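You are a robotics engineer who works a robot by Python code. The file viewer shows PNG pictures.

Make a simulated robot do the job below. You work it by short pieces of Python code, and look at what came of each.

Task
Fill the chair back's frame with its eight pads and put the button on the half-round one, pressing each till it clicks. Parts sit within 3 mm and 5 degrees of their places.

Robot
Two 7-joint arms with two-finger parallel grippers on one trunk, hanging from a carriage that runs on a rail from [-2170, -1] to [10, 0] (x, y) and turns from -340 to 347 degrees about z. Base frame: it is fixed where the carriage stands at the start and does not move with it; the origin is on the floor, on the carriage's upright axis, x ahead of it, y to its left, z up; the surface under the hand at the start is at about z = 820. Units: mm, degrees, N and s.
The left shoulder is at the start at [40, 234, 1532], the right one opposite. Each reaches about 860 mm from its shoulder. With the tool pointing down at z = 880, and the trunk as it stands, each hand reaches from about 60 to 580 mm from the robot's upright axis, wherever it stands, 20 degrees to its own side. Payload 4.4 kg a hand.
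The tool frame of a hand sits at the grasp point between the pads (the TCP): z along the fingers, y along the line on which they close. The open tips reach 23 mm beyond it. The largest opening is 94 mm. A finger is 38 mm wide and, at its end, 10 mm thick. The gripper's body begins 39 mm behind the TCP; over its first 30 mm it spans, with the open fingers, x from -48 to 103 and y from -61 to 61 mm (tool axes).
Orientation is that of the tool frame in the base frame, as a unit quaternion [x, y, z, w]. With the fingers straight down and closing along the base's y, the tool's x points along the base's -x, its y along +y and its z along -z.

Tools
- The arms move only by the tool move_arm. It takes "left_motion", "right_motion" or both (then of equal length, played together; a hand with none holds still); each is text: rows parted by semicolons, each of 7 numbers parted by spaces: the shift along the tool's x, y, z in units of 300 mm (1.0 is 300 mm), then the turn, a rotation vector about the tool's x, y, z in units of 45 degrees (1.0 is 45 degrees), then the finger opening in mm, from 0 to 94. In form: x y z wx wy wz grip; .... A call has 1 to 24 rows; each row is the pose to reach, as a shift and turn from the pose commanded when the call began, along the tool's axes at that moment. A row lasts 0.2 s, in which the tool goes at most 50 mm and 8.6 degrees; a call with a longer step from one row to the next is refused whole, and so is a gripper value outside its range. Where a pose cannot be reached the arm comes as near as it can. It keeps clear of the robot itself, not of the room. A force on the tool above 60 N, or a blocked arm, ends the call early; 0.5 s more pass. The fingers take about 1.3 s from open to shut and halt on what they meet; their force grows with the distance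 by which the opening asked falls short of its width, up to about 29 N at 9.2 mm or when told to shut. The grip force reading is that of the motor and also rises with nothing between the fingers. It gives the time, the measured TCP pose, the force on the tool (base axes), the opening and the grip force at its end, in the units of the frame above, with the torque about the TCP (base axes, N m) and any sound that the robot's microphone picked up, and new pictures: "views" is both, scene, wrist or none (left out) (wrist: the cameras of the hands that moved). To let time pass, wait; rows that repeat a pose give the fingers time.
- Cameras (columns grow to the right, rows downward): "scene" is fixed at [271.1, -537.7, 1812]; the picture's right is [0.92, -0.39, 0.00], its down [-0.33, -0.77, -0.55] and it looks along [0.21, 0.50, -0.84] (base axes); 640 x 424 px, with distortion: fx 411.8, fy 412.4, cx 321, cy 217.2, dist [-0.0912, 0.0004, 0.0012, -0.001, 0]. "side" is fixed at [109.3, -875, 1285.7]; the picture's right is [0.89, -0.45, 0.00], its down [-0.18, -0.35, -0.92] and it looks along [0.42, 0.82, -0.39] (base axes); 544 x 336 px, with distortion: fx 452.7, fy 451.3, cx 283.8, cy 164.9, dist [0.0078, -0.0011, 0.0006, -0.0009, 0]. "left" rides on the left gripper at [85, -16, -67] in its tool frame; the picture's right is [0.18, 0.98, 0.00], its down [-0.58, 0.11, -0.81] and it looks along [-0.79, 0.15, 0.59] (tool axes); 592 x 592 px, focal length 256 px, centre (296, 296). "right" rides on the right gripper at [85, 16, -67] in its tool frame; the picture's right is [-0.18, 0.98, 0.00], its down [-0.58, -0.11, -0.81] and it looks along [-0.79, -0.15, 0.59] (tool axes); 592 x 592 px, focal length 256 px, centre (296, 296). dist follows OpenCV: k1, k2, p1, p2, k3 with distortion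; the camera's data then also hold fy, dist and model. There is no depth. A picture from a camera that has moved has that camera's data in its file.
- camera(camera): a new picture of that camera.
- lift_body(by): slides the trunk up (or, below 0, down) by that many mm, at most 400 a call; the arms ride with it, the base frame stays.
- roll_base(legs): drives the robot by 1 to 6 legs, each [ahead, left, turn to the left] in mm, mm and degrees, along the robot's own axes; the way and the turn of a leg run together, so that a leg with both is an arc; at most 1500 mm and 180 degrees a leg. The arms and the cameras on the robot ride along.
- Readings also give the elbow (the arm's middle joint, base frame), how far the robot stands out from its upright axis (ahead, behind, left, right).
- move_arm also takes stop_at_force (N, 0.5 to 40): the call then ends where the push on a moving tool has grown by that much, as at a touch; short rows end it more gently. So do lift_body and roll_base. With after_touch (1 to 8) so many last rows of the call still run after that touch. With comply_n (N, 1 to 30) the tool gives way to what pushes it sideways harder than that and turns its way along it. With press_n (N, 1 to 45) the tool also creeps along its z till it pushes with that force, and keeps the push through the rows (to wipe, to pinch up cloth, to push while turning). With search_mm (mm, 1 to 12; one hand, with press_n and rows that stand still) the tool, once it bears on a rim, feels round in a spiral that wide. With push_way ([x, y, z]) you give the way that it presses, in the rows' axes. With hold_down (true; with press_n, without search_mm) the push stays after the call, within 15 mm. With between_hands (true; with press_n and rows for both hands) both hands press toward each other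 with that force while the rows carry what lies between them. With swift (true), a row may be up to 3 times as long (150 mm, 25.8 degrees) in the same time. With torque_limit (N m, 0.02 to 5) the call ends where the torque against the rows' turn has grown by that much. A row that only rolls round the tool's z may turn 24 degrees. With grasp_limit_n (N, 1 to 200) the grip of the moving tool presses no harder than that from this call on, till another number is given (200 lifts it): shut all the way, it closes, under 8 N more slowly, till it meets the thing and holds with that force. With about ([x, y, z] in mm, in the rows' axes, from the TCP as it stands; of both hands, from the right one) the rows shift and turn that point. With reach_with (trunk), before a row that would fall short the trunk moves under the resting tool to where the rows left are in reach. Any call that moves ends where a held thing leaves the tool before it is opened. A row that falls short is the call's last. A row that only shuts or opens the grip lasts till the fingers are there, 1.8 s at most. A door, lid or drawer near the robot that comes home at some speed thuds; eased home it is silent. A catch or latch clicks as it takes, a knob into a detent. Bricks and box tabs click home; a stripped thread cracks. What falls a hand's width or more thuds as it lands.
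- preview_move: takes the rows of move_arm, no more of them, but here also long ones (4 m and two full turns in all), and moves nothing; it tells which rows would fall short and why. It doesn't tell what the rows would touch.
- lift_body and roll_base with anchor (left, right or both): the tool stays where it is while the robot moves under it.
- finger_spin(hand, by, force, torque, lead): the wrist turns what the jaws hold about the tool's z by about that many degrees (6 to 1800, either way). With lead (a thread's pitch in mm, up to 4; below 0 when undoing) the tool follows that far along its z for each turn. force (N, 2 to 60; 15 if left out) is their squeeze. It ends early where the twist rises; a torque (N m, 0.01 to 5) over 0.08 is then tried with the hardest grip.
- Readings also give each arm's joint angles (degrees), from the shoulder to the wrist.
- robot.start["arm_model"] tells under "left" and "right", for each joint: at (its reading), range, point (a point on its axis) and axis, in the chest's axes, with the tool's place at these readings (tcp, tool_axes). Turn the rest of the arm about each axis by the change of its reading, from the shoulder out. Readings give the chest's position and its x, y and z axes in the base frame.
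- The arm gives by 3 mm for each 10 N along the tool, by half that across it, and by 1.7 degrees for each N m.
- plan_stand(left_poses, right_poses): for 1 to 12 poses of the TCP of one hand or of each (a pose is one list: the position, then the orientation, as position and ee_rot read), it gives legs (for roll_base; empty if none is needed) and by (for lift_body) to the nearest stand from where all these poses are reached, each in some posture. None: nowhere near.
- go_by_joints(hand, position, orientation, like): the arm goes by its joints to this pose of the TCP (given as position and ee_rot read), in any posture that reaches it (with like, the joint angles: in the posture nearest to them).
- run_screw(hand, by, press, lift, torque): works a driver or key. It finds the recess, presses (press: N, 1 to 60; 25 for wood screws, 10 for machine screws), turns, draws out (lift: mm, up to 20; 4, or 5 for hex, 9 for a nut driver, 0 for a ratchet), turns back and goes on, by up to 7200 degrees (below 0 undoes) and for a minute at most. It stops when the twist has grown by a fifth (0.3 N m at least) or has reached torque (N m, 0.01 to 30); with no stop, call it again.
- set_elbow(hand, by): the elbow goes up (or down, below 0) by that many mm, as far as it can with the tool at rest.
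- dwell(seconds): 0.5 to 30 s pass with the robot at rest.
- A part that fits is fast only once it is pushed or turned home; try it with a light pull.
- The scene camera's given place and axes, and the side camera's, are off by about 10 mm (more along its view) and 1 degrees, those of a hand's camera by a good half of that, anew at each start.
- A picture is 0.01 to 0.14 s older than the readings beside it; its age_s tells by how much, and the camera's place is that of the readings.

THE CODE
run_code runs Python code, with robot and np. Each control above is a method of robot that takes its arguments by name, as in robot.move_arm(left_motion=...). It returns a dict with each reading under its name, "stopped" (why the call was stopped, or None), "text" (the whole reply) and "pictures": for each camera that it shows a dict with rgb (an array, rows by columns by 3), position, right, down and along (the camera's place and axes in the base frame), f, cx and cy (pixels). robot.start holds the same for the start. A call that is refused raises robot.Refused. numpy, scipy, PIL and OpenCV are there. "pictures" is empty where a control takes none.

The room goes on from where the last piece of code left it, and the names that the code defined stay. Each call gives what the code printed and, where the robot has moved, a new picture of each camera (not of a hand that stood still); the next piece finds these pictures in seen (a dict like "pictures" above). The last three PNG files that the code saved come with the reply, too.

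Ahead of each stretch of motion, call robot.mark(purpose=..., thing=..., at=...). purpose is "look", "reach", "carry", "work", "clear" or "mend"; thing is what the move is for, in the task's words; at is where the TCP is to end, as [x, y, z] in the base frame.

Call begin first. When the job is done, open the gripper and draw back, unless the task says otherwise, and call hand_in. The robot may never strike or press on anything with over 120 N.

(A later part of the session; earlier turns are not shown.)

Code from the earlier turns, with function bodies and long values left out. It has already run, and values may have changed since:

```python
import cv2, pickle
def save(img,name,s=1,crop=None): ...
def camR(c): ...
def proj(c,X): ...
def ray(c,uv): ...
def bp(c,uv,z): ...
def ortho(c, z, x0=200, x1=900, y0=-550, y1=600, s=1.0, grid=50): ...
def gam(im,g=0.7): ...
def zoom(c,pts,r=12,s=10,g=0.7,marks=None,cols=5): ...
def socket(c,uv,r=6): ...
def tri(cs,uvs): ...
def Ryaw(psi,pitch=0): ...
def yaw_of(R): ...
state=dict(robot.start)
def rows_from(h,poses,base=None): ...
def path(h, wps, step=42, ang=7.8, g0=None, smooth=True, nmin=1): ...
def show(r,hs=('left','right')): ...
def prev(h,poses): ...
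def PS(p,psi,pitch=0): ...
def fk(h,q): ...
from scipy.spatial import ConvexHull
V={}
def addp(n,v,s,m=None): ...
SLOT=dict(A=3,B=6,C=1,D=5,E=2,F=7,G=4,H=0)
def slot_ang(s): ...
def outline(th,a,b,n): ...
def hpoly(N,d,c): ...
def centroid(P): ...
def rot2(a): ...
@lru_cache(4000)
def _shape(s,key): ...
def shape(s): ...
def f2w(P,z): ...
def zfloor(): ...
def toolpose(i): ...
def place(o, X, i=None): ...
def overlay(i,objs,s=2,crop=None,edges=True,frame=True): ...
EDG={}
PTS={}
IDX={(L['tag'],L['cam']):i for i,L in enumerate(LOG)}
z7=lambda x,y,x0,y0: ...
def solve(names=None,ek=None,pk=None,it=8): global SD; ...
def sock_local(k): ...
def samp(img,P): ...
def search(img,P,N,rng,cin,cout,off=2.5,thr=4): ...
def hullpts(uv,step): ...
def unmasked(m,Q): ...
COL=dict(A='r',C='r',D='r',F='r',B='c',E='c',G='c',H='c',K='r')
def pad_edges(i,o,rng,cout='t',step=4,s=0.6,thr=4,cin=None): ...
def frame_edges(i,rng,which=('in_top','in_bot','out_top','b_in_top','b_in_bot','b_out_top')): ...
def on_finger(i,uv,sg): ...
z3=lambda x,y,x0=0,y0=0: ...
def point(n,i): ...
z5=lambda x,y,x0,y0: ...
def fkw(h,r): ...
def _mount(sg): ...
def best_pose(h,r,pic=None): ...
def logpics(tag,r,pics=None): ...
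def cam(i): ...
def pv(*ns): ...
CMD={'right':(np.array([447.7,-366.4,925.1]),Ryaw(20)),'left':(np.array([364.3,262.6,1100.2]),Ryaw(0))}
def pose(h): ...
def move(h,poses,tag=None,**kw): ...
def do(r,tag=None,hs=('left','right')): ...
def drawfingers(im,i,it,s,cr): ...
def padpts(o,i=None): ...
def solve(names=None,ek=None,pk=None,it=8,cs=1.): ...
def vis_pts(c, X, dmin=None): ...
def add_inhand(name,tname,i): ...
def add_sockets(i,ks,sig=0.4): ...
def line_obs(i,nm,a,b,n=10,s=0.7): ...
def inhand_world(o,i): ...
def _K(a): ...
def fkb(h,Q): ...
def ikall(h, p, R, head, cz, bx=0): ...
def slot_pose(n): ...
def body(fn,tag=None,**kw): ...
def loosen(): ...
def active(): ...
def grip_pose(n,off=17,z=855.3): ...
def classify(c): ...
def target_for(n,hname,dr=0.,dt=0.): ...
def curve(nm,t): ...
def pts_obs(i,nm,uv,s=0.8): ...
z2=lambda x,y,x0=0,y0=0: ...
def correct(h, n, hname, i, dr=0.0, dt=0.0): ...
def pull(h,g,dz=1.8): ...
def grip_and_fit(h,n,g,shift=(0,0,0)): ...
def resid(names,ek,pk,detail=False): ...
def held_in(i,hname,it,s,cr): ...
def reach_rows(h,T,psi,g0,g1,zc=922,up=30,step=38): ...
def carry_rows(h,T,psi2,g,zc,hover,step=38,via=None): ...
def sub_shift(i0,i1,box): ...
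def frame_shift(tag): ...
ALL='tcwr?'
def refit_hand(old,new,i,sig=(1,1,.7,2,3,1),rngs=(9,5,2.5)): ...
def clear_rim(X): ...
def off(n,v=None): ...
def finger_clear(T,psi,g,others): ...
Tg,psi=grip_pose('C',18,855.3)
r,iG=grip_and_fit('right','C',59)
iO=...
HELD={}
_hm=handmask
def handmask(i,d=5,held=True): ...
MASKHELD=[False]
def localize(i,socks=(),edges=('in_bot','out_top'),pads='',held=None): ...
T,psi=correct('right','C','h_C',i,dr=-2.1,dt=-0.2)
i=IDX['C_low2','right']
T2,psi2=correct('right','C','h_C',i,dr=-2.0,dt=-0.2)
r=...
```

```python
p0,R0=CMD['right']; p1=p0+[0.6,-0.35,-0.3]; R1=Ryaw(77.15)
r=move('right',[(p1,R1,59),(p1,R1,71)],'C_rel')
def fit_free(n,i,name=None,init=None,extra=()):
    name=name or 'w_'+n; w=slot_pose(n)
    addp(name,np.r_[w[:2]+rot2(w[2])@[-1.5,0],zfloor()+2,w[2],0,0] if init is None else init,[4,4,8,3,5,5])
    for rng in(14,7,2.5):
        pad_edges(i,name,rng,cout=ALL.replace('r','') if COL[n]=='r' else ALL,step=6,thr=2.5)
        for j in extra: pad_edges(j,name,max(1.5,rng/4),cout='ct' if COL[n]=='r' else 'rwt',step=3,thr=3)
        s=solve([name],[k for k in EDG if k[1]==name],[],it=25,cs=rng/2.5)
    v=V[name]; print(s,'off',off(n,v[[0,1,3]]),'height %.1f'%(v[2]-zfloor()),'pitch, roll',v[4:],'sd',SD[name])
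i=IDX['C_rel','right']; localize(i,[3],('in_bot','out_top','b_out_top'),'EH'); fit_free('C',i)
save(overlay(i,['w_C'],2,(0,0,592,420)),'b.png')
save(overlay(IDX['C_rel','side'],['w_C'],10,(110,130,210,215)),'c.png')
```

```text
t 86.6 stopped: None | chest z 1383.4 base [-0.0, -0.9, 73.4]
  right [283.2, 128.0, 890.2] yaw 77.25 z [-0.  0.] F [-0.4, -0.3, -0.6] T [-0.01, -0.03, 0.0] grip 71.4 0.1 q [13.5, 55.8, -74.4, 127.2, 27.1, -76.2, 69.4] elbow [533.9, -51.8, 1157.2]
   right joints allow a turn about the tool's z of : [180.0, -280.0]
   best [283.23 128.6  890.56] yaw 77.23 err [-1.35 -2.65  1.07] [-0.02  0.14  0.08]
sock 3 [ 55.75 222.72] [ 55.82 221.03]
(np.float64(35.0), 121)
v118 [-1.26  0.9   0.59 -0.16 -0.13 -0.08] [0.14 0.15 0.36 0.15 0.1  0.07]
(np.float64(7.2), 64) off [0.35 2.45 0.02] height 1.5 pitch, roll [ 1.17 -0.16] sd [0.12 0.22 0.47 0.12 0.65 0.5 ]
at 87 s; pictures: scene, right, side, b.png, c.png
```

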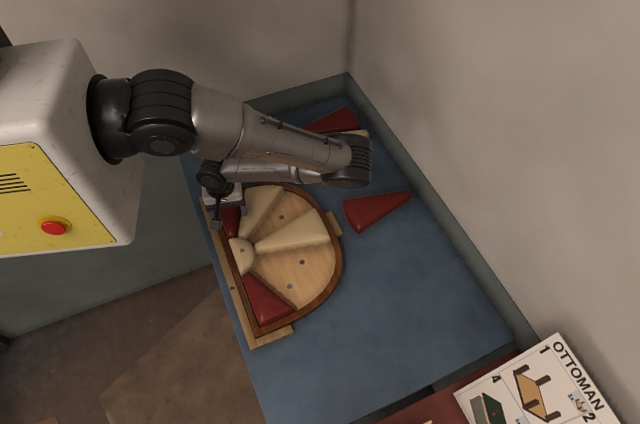

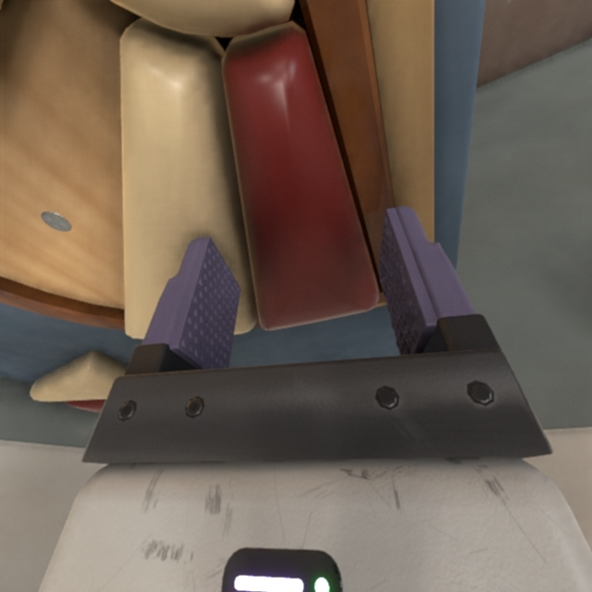

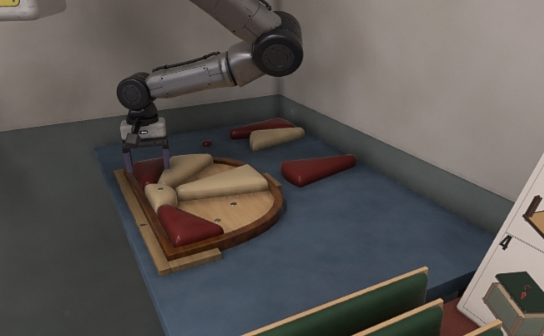

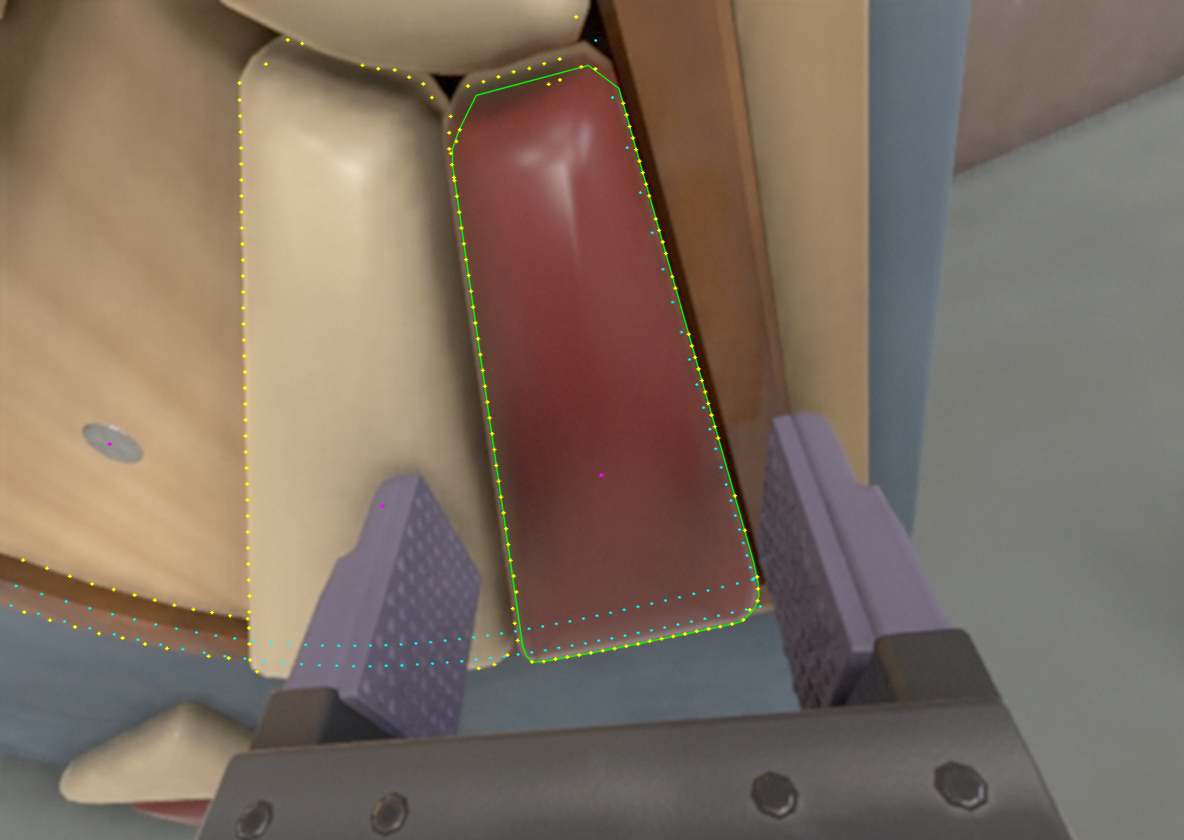

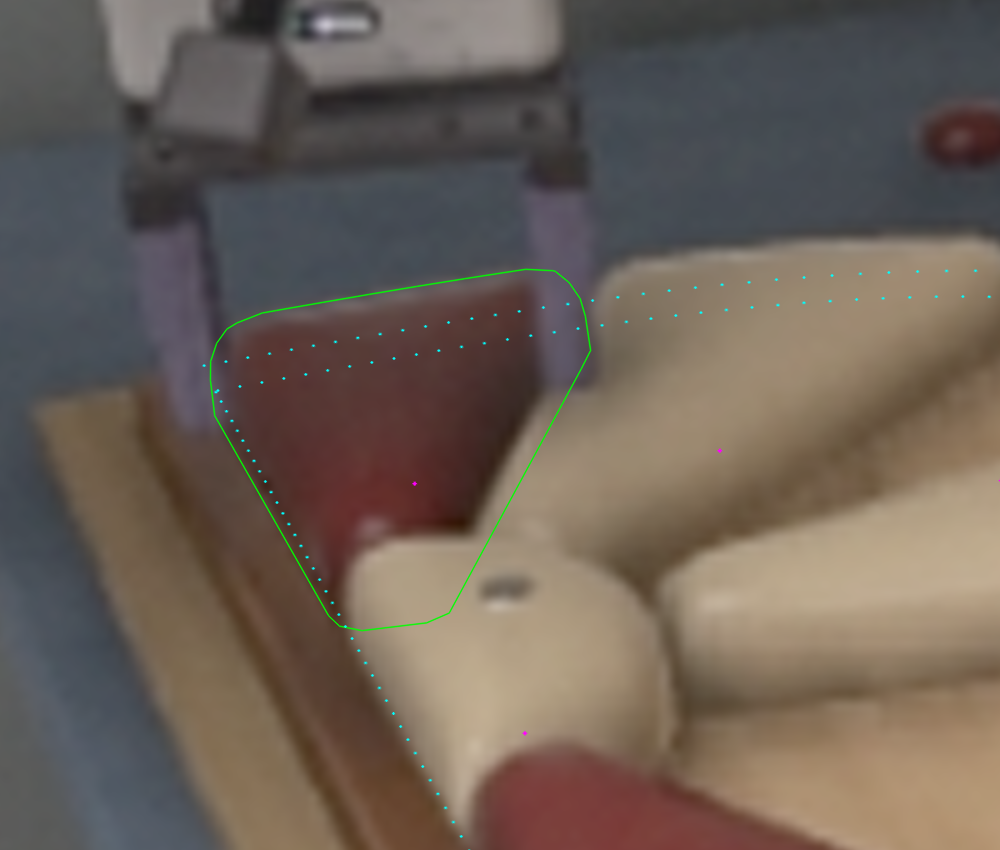

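```python
def press_top(n,thing,tag,depth=4.5,g=18):
    h='right'; p0,R0=CMD[h]; pb,_,_,_=best_pose(h,state); e=p0-pb; w=slot_pose(n); g0=state['right_grip_width']
    rc=shape(SLOT[n])[1]@rot2(slot_ang(SLOT[n]))
    T=np.r_[w[:2]+rot2(w[2])@[-3,-rc[1]],zfloor()+V['H'][0]+23]+e
    robot.mark(purpose='work',thing=thing,at=(T-e).round().tolist())
    k=int(np.ceil((g0-g)/14)); zt=max(p0[2],T[2])+4
    pp=[(np.r_[p0[:2]+(T[:2]-p0[:2])*min(1,(j+1)/k),zt],R0,g0+(g-g0)*(j+1)/k) for j in range(k)]
    pp+=[(T+[0,0,dz],R0,g) for dz in(3,1.5,-1,-3,-depth)]
    return move(h,pp,tag)
r=press_top('C','short red pad (left end)','C_press')
```

```text
t 88.6 stopped: None | chest z 1383.0 base [0.1, -0.9, 73.4]
  right [288.3, 143.9, 887.5] yaw 77.18 z [-0.  0.] F [0.4, -0.3, 8.8] T [0.13, -0.07, 0.04] grip 18.4 0.1 q [16.0, 55.2, -74.9, 125.4, 28.9, -75.6, 68.6] elbow [534.6, -41.7, 1154.9]
   right joints allow a turn about the tool's z of : [180.0, -280.0]
   heard : snap
   best [288.98 144.67 887.61] yaw 77.21 err [ 0.54 -2.19  3.35] [0.24 0.05 0.06]
at 89 s; pictures: scene, right, side
```

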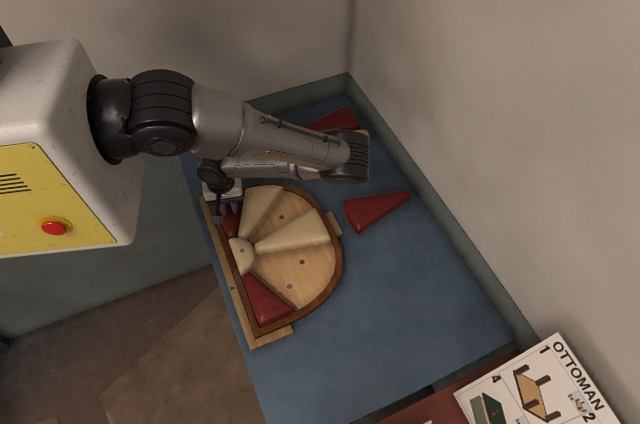

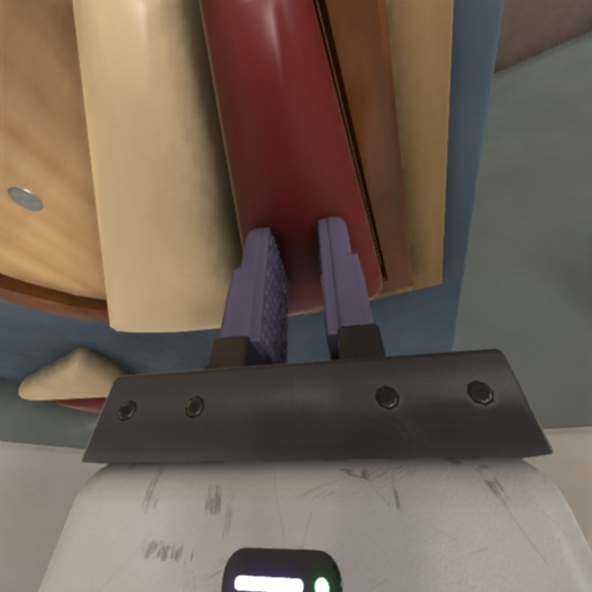

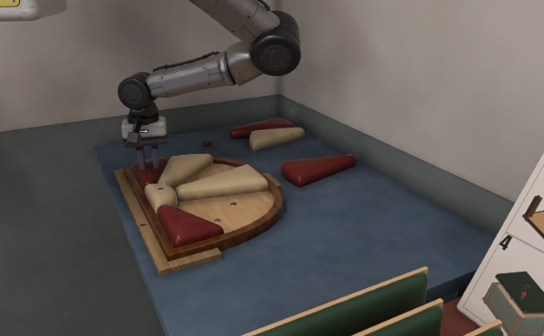

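```python
iH=IDX['C_hover','right']
for rng in(3,2.5):
    for i in(2,3,4,iH,IDX['turn1','right'],IDX['turn1','left'],IDX['low1','scene']): pad_edges(i,'t_A',rng,cout='tc?' if i!=2 else 't?',thr=2.5)
    for i in(2,3,4,IDX['turn1','left']): pad_edges(i,'t_B',rng,cout='tr' if i in(2,4) else 't',thr=3)
    solve(['t_A','t_B'],[k for k in EDG if k[1] in('t_A','t_B')],[],it=15)
pv('t_A','t_B')
for n,offs in(('A',(20,26,32)),('B',(18,24))):
    for o in offs:
        T,psi=grip_pose(n,o)
        for g in(86,90,94): print(n,o,g,end=': '); finger_clear(T,psi,g,['t_A','t_B'])
save(overlay(2,['t_A','t_B'],8,(230,225,360,335),frame=False),'a.png')
save(overlay(4,['t_A','t_B'],10,(290,100,380,170),frame=False),'b.png')
```

```text
t_A [695.3  351.27  -1.68] [0.22 0.34 0.27]
t_B [674.05 266.73 178.21] [0.29 0.11 0.15]
A 20 86: t_A [2.6 2.6]; t_B [-13.   81.5]; 
A 20 90: t_A [4.6 4.6]; t_B [-15.   83.5]; 
A 20 94: t_A [6.5 6.5]; t_B [-16.9  85.4]; 
A 26 86: t_A [4. 4.]; t_B [-14.4  80.2]; 
A 26 90: t_A [5.9 5.9]; t_B [-16.3  82.1]; 
A 26 94: t_A [7.9 7.9]; t_B [-18.3  84.1]; 
A 32 86: t_A [5.3 5.3]; t_B [-15.7  79.1]; 
A 32 90: t_A [7.3 7.3]; t_B [-17.7  81.1]; 
A 32 94: t_A [9.2 9.2]; t_B [-19.6  83. ]; 
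B 18 86: t_A [ 78.8 -15.8]; t_B [5.5 5.5]; 
B 18 90: t_A [ 80.8 -17.7]; t_B [7.5 7.5]; 
B 18 94: t_A [ 82.7 -19.7]; t_B [9.4 9.4]; 
B 24 86: t_A [ 77.5 -17.1]; t_B [6.9 6.9]; 
B 24 90: t_A [ 79.4 -19.1]; t_B [8.8 8.8]; 
B 24 94: t_A [ 81.4 -21. ]; t_B [10.8 10.8];
at 89 s; pictures: a.png, b.png
```

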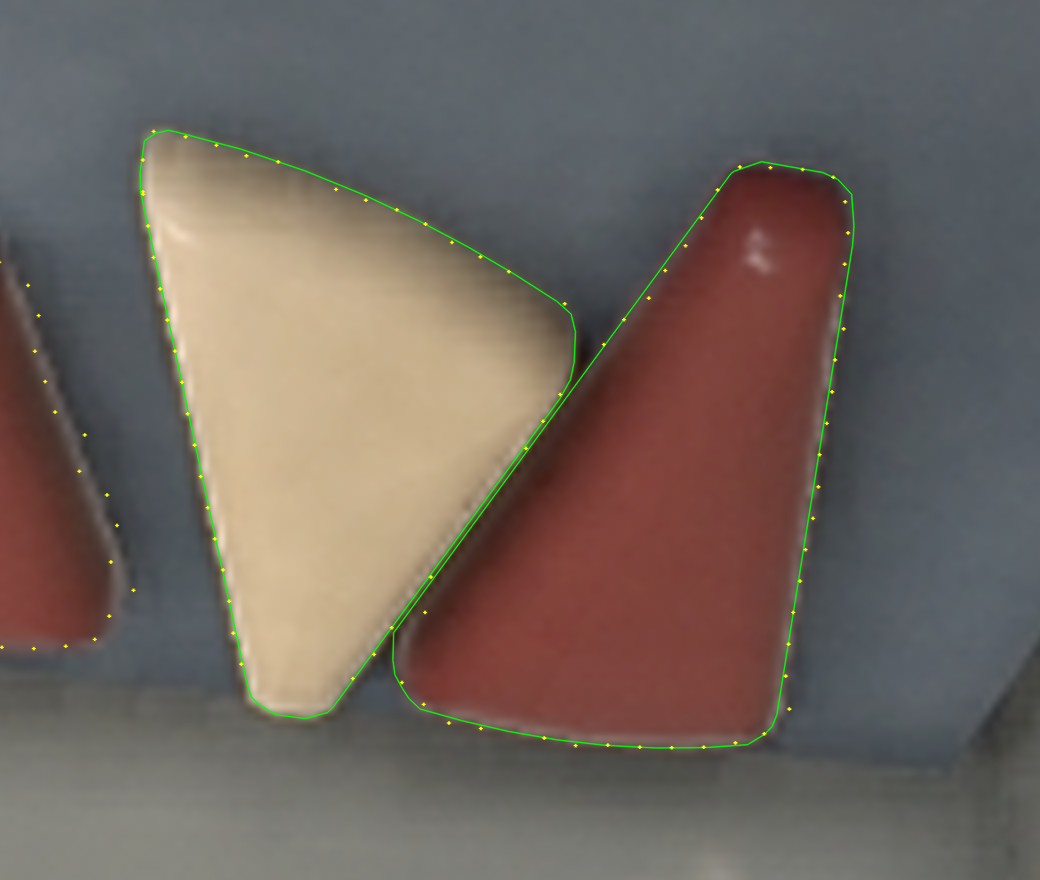

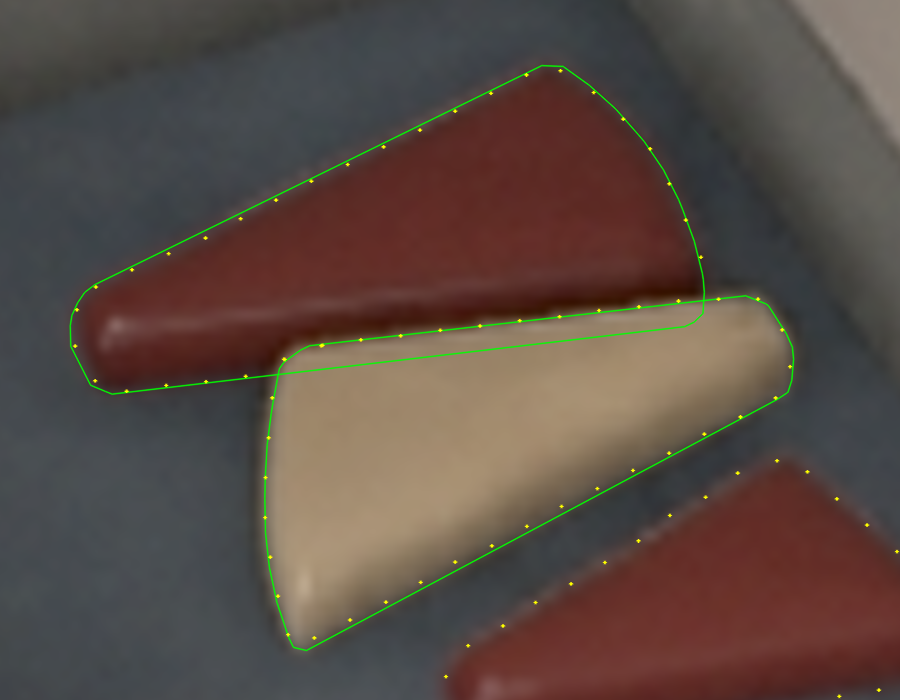

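```python
T,psi=grip_pose('A',105,854); finger_clear(T,psi,60,['t_A','t_B']); print(T,psi); T+=[1.2,2.0,0.3]
robot.mark(purpose='reach',thing='long red pad (third from left)',at=T.round().tolist())
pp=reach_rows('right',T,psi,18,60,zc=915,up=16); print(len(pp))
prev('right',pp); r=move('right',pp,'A_tip')
i=IDX['A_tip','right']; save(overlay(i,['t_A','t_B'],2,(0,0,592,400),frame=False),'a.png')
```

```text
t_A [8.9 8.9]; t_B [13.7 69.3]; 
[590.35 354.64 854.  ] -1.6807093605885655
15
every row is in reach
t 92.0 stopped: None | chest z 1382.9 base [-0.0, -0.9, 73.4]
  right [590.4, 355.2, 853.7] yaw -1.72 z [-0.  0.] F [0.1, 0.5, 0.1] T [0.01, -0.02, -0.01] grip 60.2 0.1 q [33.6, 44.1, -50.6, 59.9, 59.6, -67.3, 83.0] elbow [517.4, 63.8, 1155.4]
   right joints allow a turn about the tool's z of : [150.0, -260.0]
   best [590.29 354.41 854.76] yaw -1.66 err [-1.27 -2.23  0.46] [0.11 0.09 0.02]
at 92 s; pictures: scene, right, side, a.png
```

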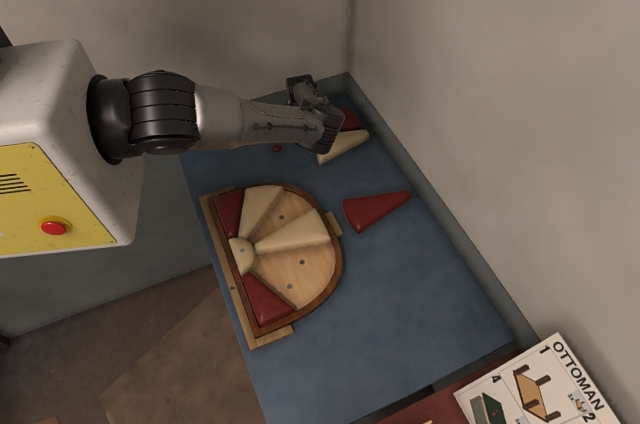

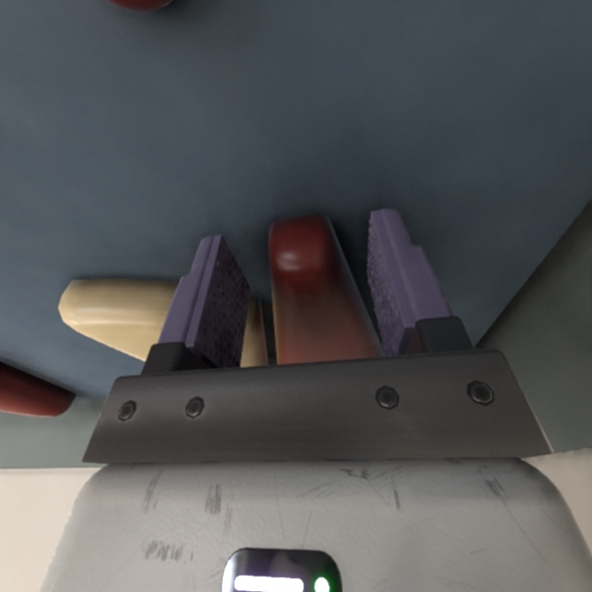

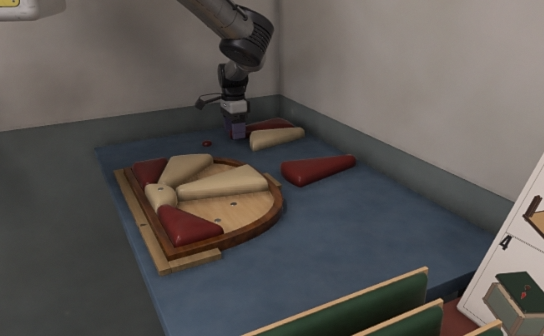

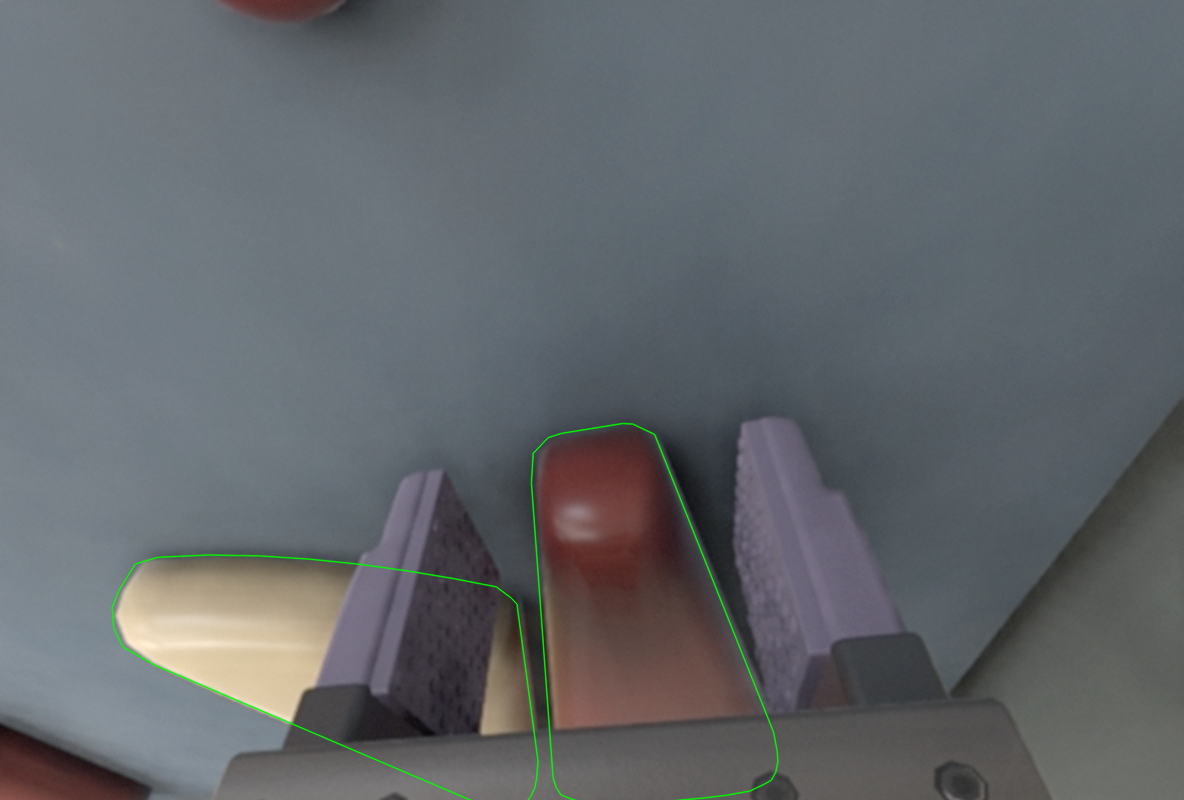

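```python
p0,R0=CMD['right']; d=np.array([-48,35,0.6])
r=move('right',[(p0,R0,37)])
if 39<r['right_grip_width']<46:
    robot.mark(purpose='carry',thing='long red pad (third from left)',at=(p0+d).round().tolist())
    r=move('right',[(p0+d*f,R0,37) for f in(.2,.55,.87,1)]+[(p0+d,R0,66)],'A_slid')
    i=IDX['A_slid','right']; loosen()
    for k in [k for k in EDG if k[1]=='t_A']: EDG[(k[0],'t_A0')]=EDG.pop(k)
    addp('t_A0',V['t_A'],[30,30,20]); addp('t_A',V['t_A']+[d[0],d[1],0],[10,10,10])
    for rng in(14,7,2.5): pad_edges(i,'t_A',rng,step=5,thr=2,cin='r?c'); pad_edges(IDX['A_slid','side'],'t_A',3); s=solve(['t_A'],[k for k in EDG if k[1]=='t_A'],[],it=20,cs=rng/2.5)
    print(s); pv('t_A'); T,psi=grip_pose('A',22); finger_clear(T,psi,93,['t_A','t_B'])
    save(overlay(i,['t_A','t_B'],2,(0,0,592,400),frame=False),'a.png')
```

```text
t 92.9 stopped: None | chest z 1382.9 base [0.1, -0.9, 73.4]
  right [591.2, 354.4, 854.5] yaw -1.72 z [-0.  0.] F [0.0, 0.1, -0.2] T [-0.01, 0.0, -0.03] grip 40.6 10.0 q [33.7, 44.1, -50.6, 59.5, 59.7, -67.3, 82.7] elbow [517.4, 63.8, 1155.4]
   left_mean force : [-0.04, -0.11, -0.04]
   right_mean force : [-0.17, -0.23, -0.01]
   right joints allow a turn about the tool's z of : [150.0, -260.0]
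   best [591.66 354.58 854.38] yaw -1.69 err [ 0.1  -2.06  0.08] [ 0.08  0.08 -0.01]
t 94.6 stopped: None | chest z 1383.2 base [-0.0, -0.9, 73.4]
  right [542.4, 388.9, 854.5] yaw -1.60 z [0. 0.] F [0.4, -0.5, 0.1] T [0.02, 0.02, 0.01] grip 65.7 0.0 q [36.2, 39.9, -53.5, 61.0, 56.8, -69.0, 89.1] elbow [504.1, 95.6, 1151.5]
   right joints allow a turn about the tool's z of : [90.0, -260.0]
   best [543.06 389.21 855.42] yaw -1.62 err [-0.5  -2.43  0.52] [ 0.07 -0.08  0.06]
(np.float64(33.0), 69)
t_A [647.81 384.58  -1.58] [0.15 0.25 0.16]
t_A [6.5 6.5]; t_B [ 11.9 113.9];
at 95 s; pictures: scene, right, side, a.png
```

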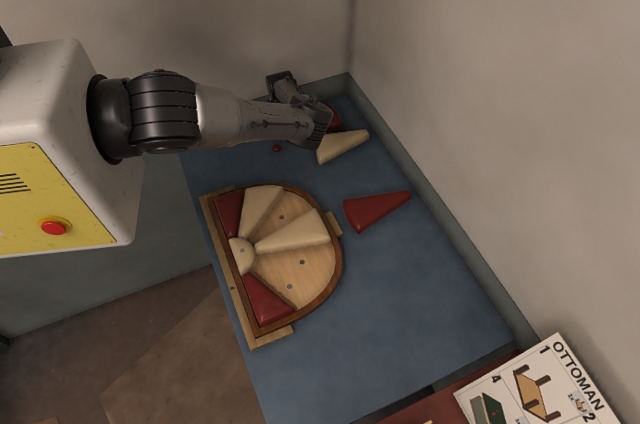

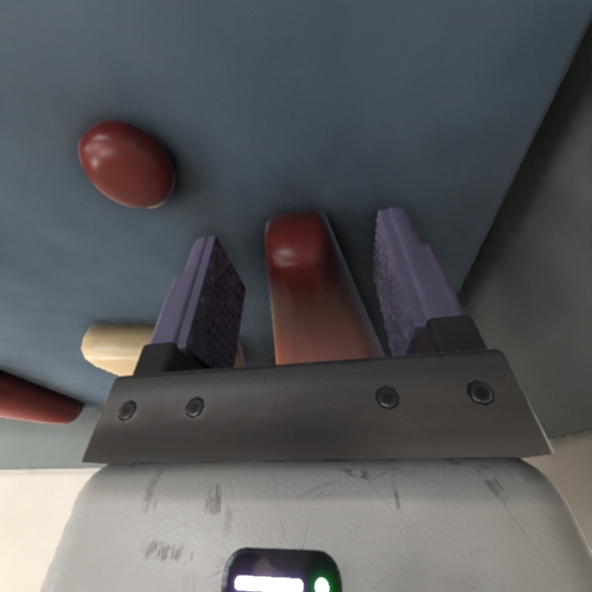

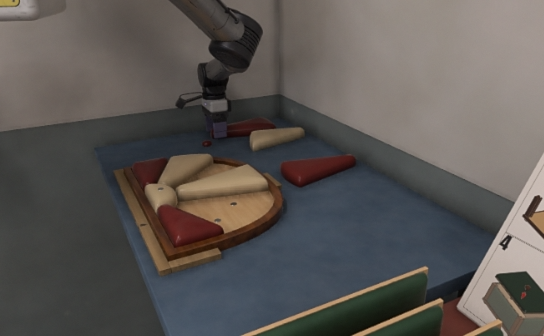

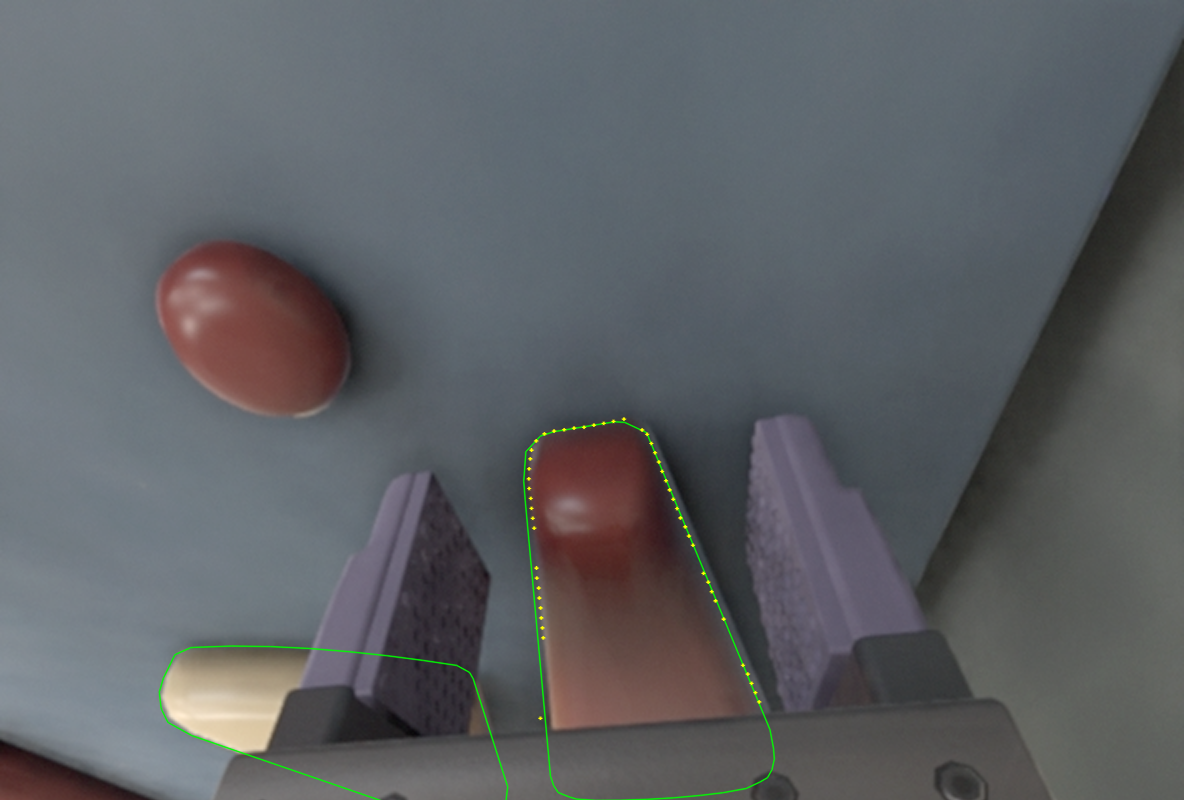

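```python
V['t_A'][1]+=0.8
Tg,psi=grip_pose('A',20,855.5); T=Tg+[1.0,2.3,0]; p0,R0=CMD['right']
robot.mark(purpose='reach',thing='long red pad (third from left)',at=Tg.round().tolist())
pp=[(p0+(T-p0)*f,Ryaw(psi),94) for f in(.1,.28,.55,.8,.95,1)]
prev('right',pp); r=move('right',pp,'A_around')
EDG.pop((IDX['A_slid','right'],'t_A')); addp('t_A',V['t_A'],[.7,2,1])
r,iG=grip_and_fit('right','A',73)
save(overlay(iG,['h_A'],2,(0,0,592,400),frame=False),'a.png')
if 76<r['right_grip_width']<84 and r['right_grip_force']>10:
    T,psi2=target_for('A','h_A',dr=-1.8); print(T,psi2)
    robot.mark(purpose='carry',thing='long red pad (third from left)',at=(T+[0,0,23]).round().tolist())
    pp=carry_rows('right',T+[0.8,1.8,0],psi2,73,922,36)
    prev('right',pp); r=move('right',pp,'A_over')
    iO=IDX['A_over','right']; localize(iO,[],(),'EG','h_A'); print(correct('right','A','h_A',iO))
    save(overlay(iO,['h_A','f_E','f_G'],2,(0,0,592,420)),'b.png')
    save(held_in(IDX['A_over','side'],'h_A',iO,8,(135,115,295,225)),'c.png')
```

```text
every row is in reach
t 96.3 stopped: None | chest z 1383.2 base [0.1, -0.9, 73.4]
  right [628.7, 386.1, 854.8] yaw -1.60 z [-0.  0.] F [-0.6, 0.2, 0.5] T [-0.01, -0.02, 0.02] grip 93.4 0.0 q [41.7, 37.2, -50.3, 39.9, 61.4, -66.0, 70.4] elbow [499.1, 126.7, 1161.7]
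   right joints allow a turn about the tool's z of : [100.0, -240.0]
   best [628.97 386.03 855.27] yaw -1.62 err [ 0.15 -2.49 -0.23] [ 0.1   0.22 -0.04]
t_A [647.6  386.68  -0.89] [0.58 0.86 0.19]
v130 [ 0.34 -0.46 -0.6  -0.    0.07 -0.02] [0.71 0.85 0.67 0.18 0.16 0.18]
t 97.0 stopped: None | chest z 1383.2 base [0.1, -0.9, 73.4]
  right [628.6, 386.4, 854.9] yaw -1.60 z [-0.  0.] F [0.1, -0.1, 0.1] T [-0.01, 0.04, 0.01] grip 79.9 19.8 q [41.7, 37.2, -50.3, 39.9, 61.3, -66.0, 70.4] elbow [499.1, 126.7, 1161.7]
   left_mean force : [0.08, -0.13, -0.32]
   right_mean force : [0.08, -0.15, -0.27]
   right joints allow a turn about the tool's z of : [100.0, -240.0]
   best [629.03 386.19 855.3 ] yaw -1.60 err [ 0.2  -2.34 -0.2 ] [ 0.1   0.19 -0.02]
h_A [ 18.36   1.41 -34.16   0.73  -0.26  -0.09] None
(np.float64(1.6), 91)
h_A [ 18.56  -0.45 -34.22   0.88  -0.45  -0.2 ] [0.43 0.14 0.36 0.1  0.26 0.6 ]
[399.56  74.45 866.74] 24.845013563657318
every row is in reach
t 100.1 stopped: None | chest z 1383.3 base [-0.0, -0.9, 73.4]
  right [398.5, 74.5, 902.0] yaw 25.07 z [-0. -0.] F [0.1, 0.8, -0.8] T [0.02, 0.04, -0.02] grip 79.9 17.4 q [-1.0, 74.8, -60.8, 126.6, 32.8, -58.2, 111.2] elbow [577.8, -120.4, 1260.5]
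   right joints allow a turn about the tool's z of : [150.0, -300.0]
   best [399.52  73.51 902.83] yaw 25.09 err [-0.84 -2.74  0.09] [-0.19  0.25  0.24]
(np.float64(3.9), 88)
v136 [-0.48  0.06 -0.16 -0.01 -0.04  0.01] [0.21 0.27 0.18 0.13 0.14 0.08]
pad off (radial, tangential) [-2.81 -0.54] height 35.8 yaw off 0.26 tilt [ 0.18 -0.3 ]
(array([402.62,  78.02, 866.89]), np.float64(24.588016930769186))
at 100 s; pictures: scene, right, side, a.png, b.png, c.png
```

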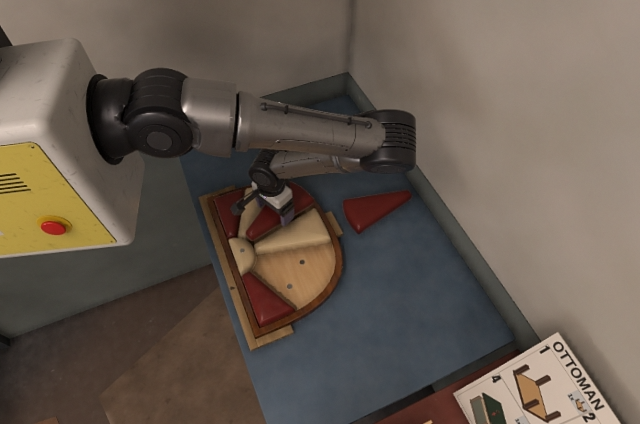

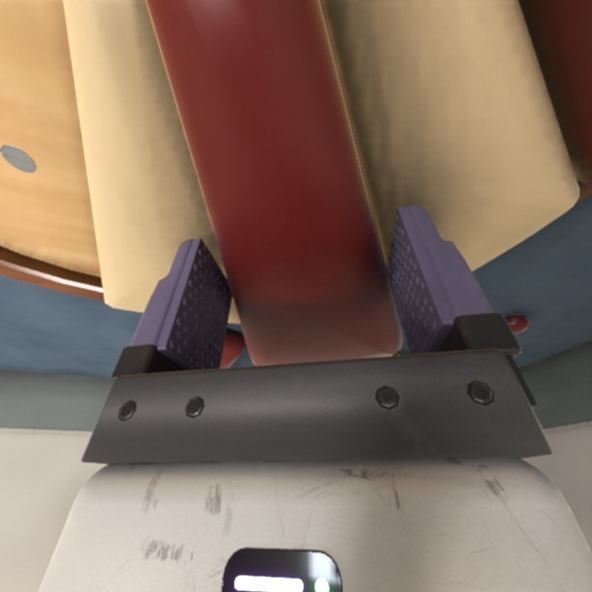

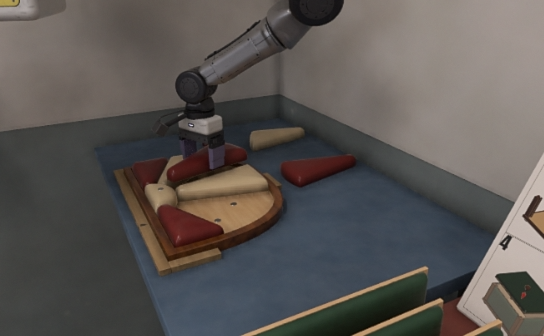

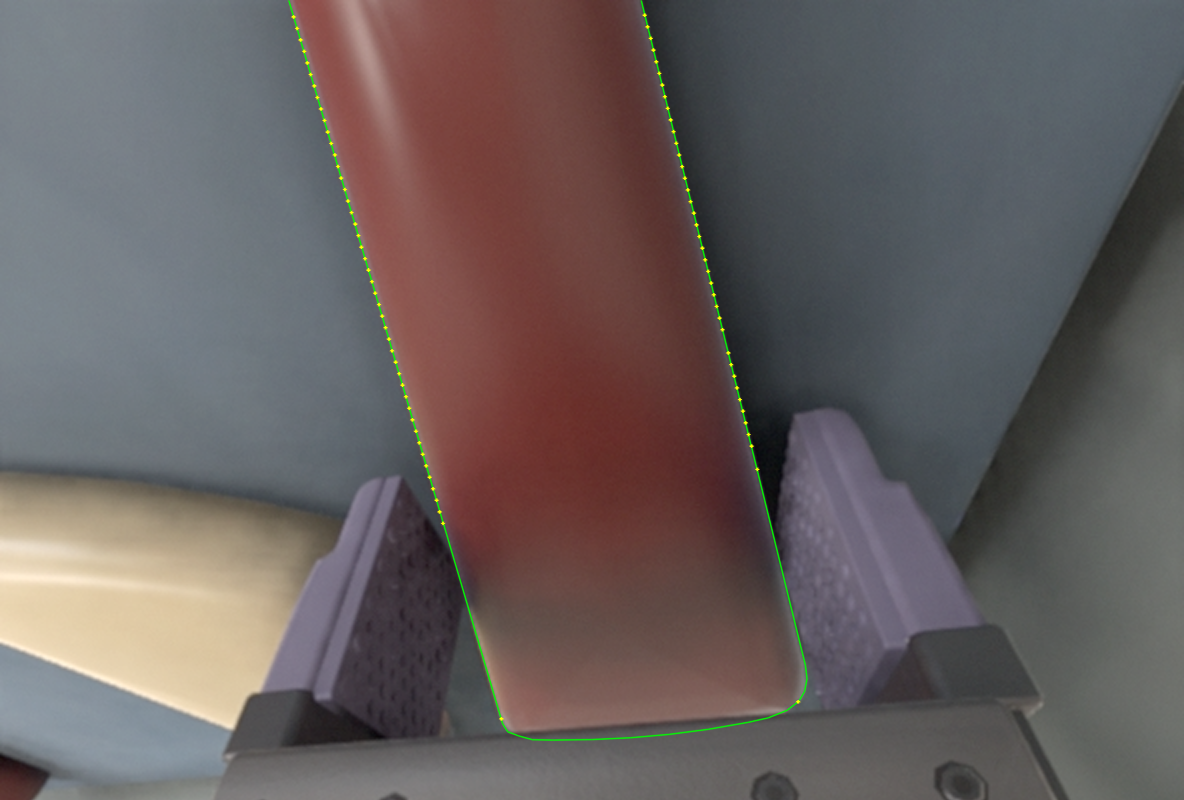

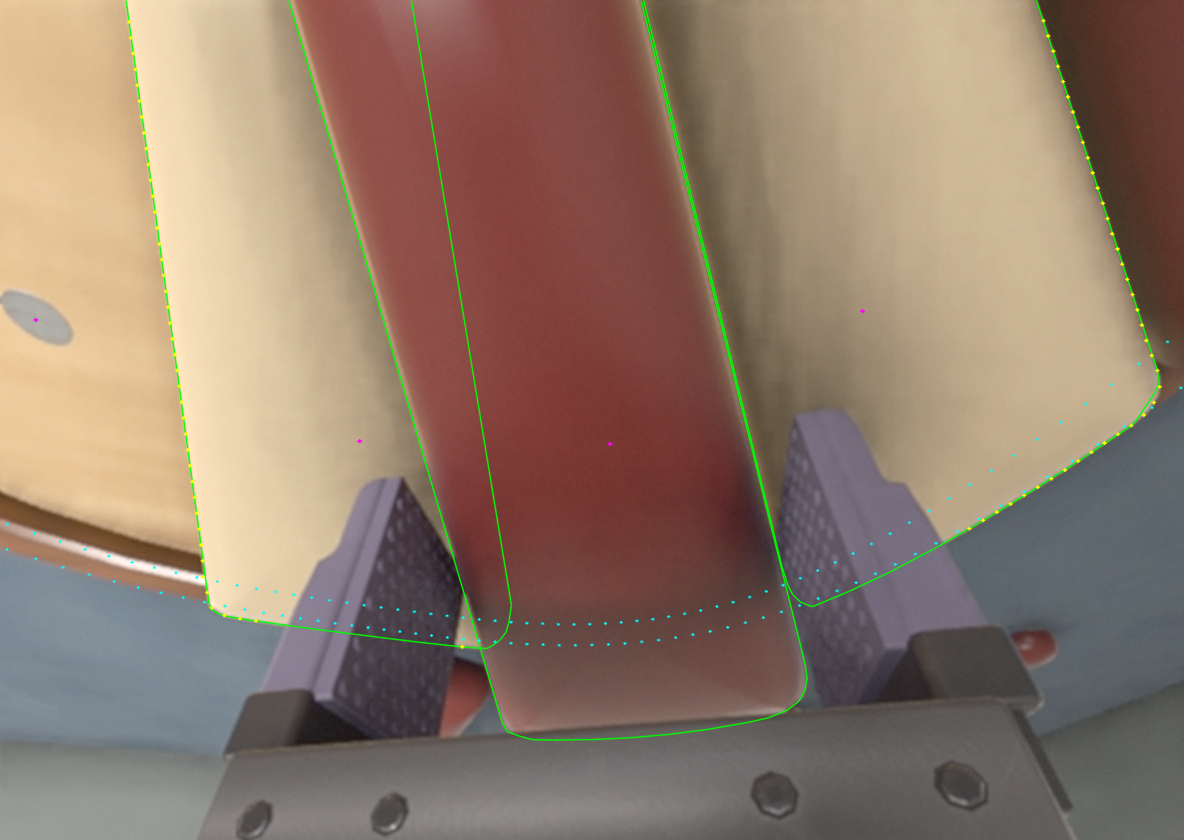

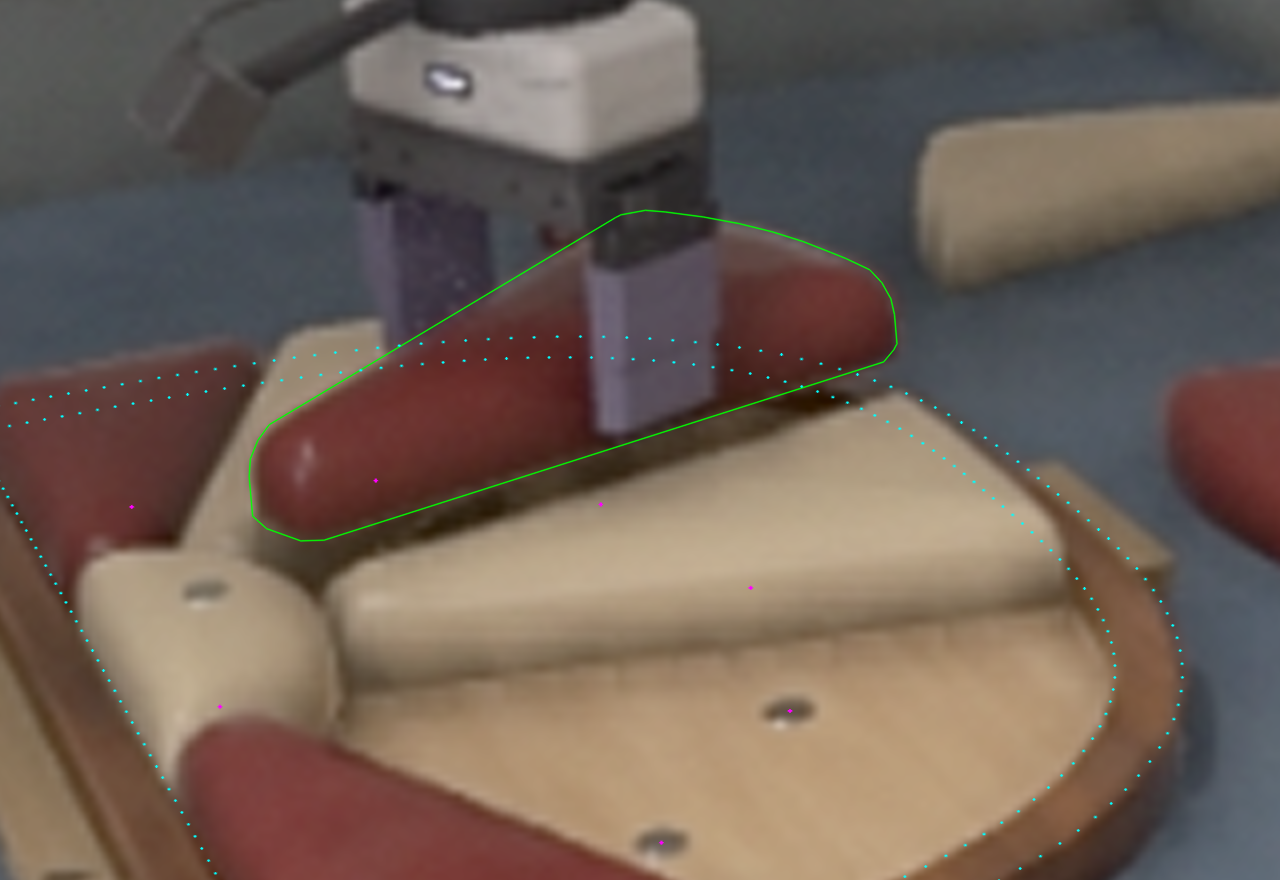

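```python
T,psi=correct('right','A','h_A',iO,dr=-2.0,dt=0.4)
r=move('right',[(T+[0,0,dz],Ryaw(psi),73) for dz in(29,25,23.5)],'A_low')
i=IDX['A_low','right']; localize(i,[],(),'EG','h_A'); T2,psi2=correct('right','A','h_A',i,dr=-2.0,dt=0.4)
if np.linalg.norm((T2-T)[:2])<1.2 and r['right_wrist_force'][2]<3:
    r=move('right',[(*CMD['right'],86)],'A_rel')
    i=IDX['A_rel','right']; localize(i,[],(),'EG'); w=slot_pose('A'); addp('f_A',np.r_[w[:2]+rot2(w[2])@[-1.5,.4],w[2]],[2,2,1])
    save(overlay(i,['f_A'],2,(0,0,592,420),edges=False),'b.png'); save(overlay(IDX['A_rel','side'],['f_A'],8,(135,115,295,225)),'c.png')
```

```text
pad off (radial, tangential) [-2.81 -0.54] height 35.8 yaw off 0.26 tilt [ 0.18 -0.3 ]
t 101.1 stopped: None | chest z 1383.3 base [-0.0, -0.9, 73.4]
  right [400.6, 74.9, 890.8] yaw 24.71 z [-0.   -0.01] F [0.1, 0.3, -1.1] T [-0.01, 0.02, 0.0] grip 79.9 17.7 q [-1.1, 73.4, -60.9, 124.5, 32.6, -57.6, 110.9] elbow [577.4, -119.3, 1250.0]
   right joints allow a turn about the tool's z of : [150.0, -300.0]
   best [400.94  74.92 891.05] yaw 24.61 err [ 0.3  -2.59  0.65] [-0.25  0.2   0.02]
(np.float64(3.1), 88)
v139 [-0.68  0.67 -0.11  0.01 -0.05 -0.03] [0.19 0.25 0.15 0.13 0.13 0.09]
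pad off (radial, tangential) [-0.81  0.55] height 24.1 yaw off -0.26 tilt [ 0.21 -0.35]
at 101 s; pictures: scene, right, side
```

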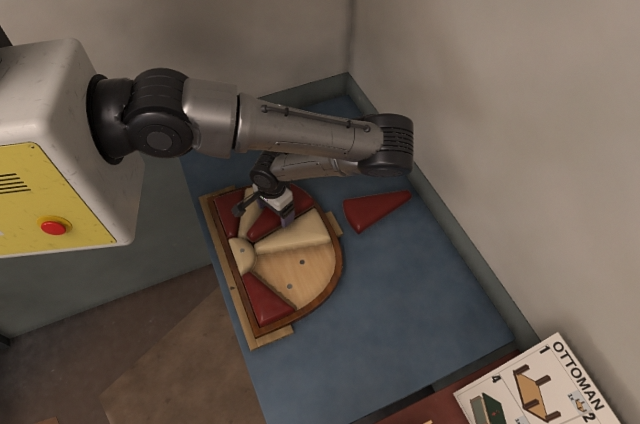

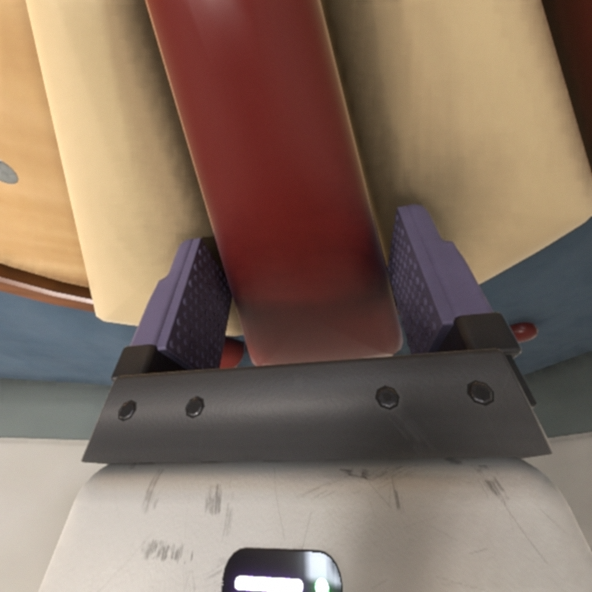

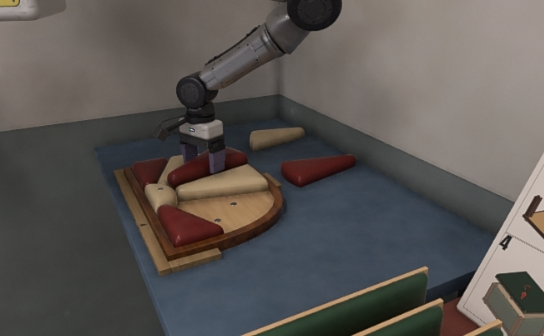

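```python
p1=T2+[0,0,23.3]; R1=Ryaw(24.75)
r=move('right',[(p1,R1,73),(p1,R1,86)],'A_rel')
i=IDX['A_rel','right']; localize(i,[],(),'EG'); w=slot_pose('A'); addp('f_A',np.r_[w[:2]+rot2(w[2])@[-1.5,.4],w[2]],[2,2,1])
save(overlay(i,['f_A'],2,(0,0,592,420),edges=False),'b.png'); save(overlay(IDX['A_rel','side'],['f_A'],8,(135,115,295,225)),'c.png')
```

```text
t 102.1 stopped: None | chest z 1383.3 base [0.1, -0.9, 73.4]
  right [399.8, 74.4, 889.8] yaw 25.07 z [-0.01 -0.01] F [-0.3, 0.5, 0.2] T [0.02, -0.01, 0.01] grip 85.8 0.0 q [-1.2, 73.3, -61.0, 124.3, 32.2, -57.5, 110.5] elbow [575.4, -116.7, 1248.3]
   right joints allow a turn about the tool's z of : [150.0, -300.0]
   best [400.41  73.57 889.92] yaw 25.08 err [ 0.74 -3.22  0.35] [-0.25  0.22  0.33]
(np.float64(30.8), 115)
v142 [-0.33  0.25 -0.27  0.05  0.15  0.25] [0.19 0.22 0.15 0.12 0.13 0.07]
at 102 s; pictures: scene, right, side, b.png, c.png
```

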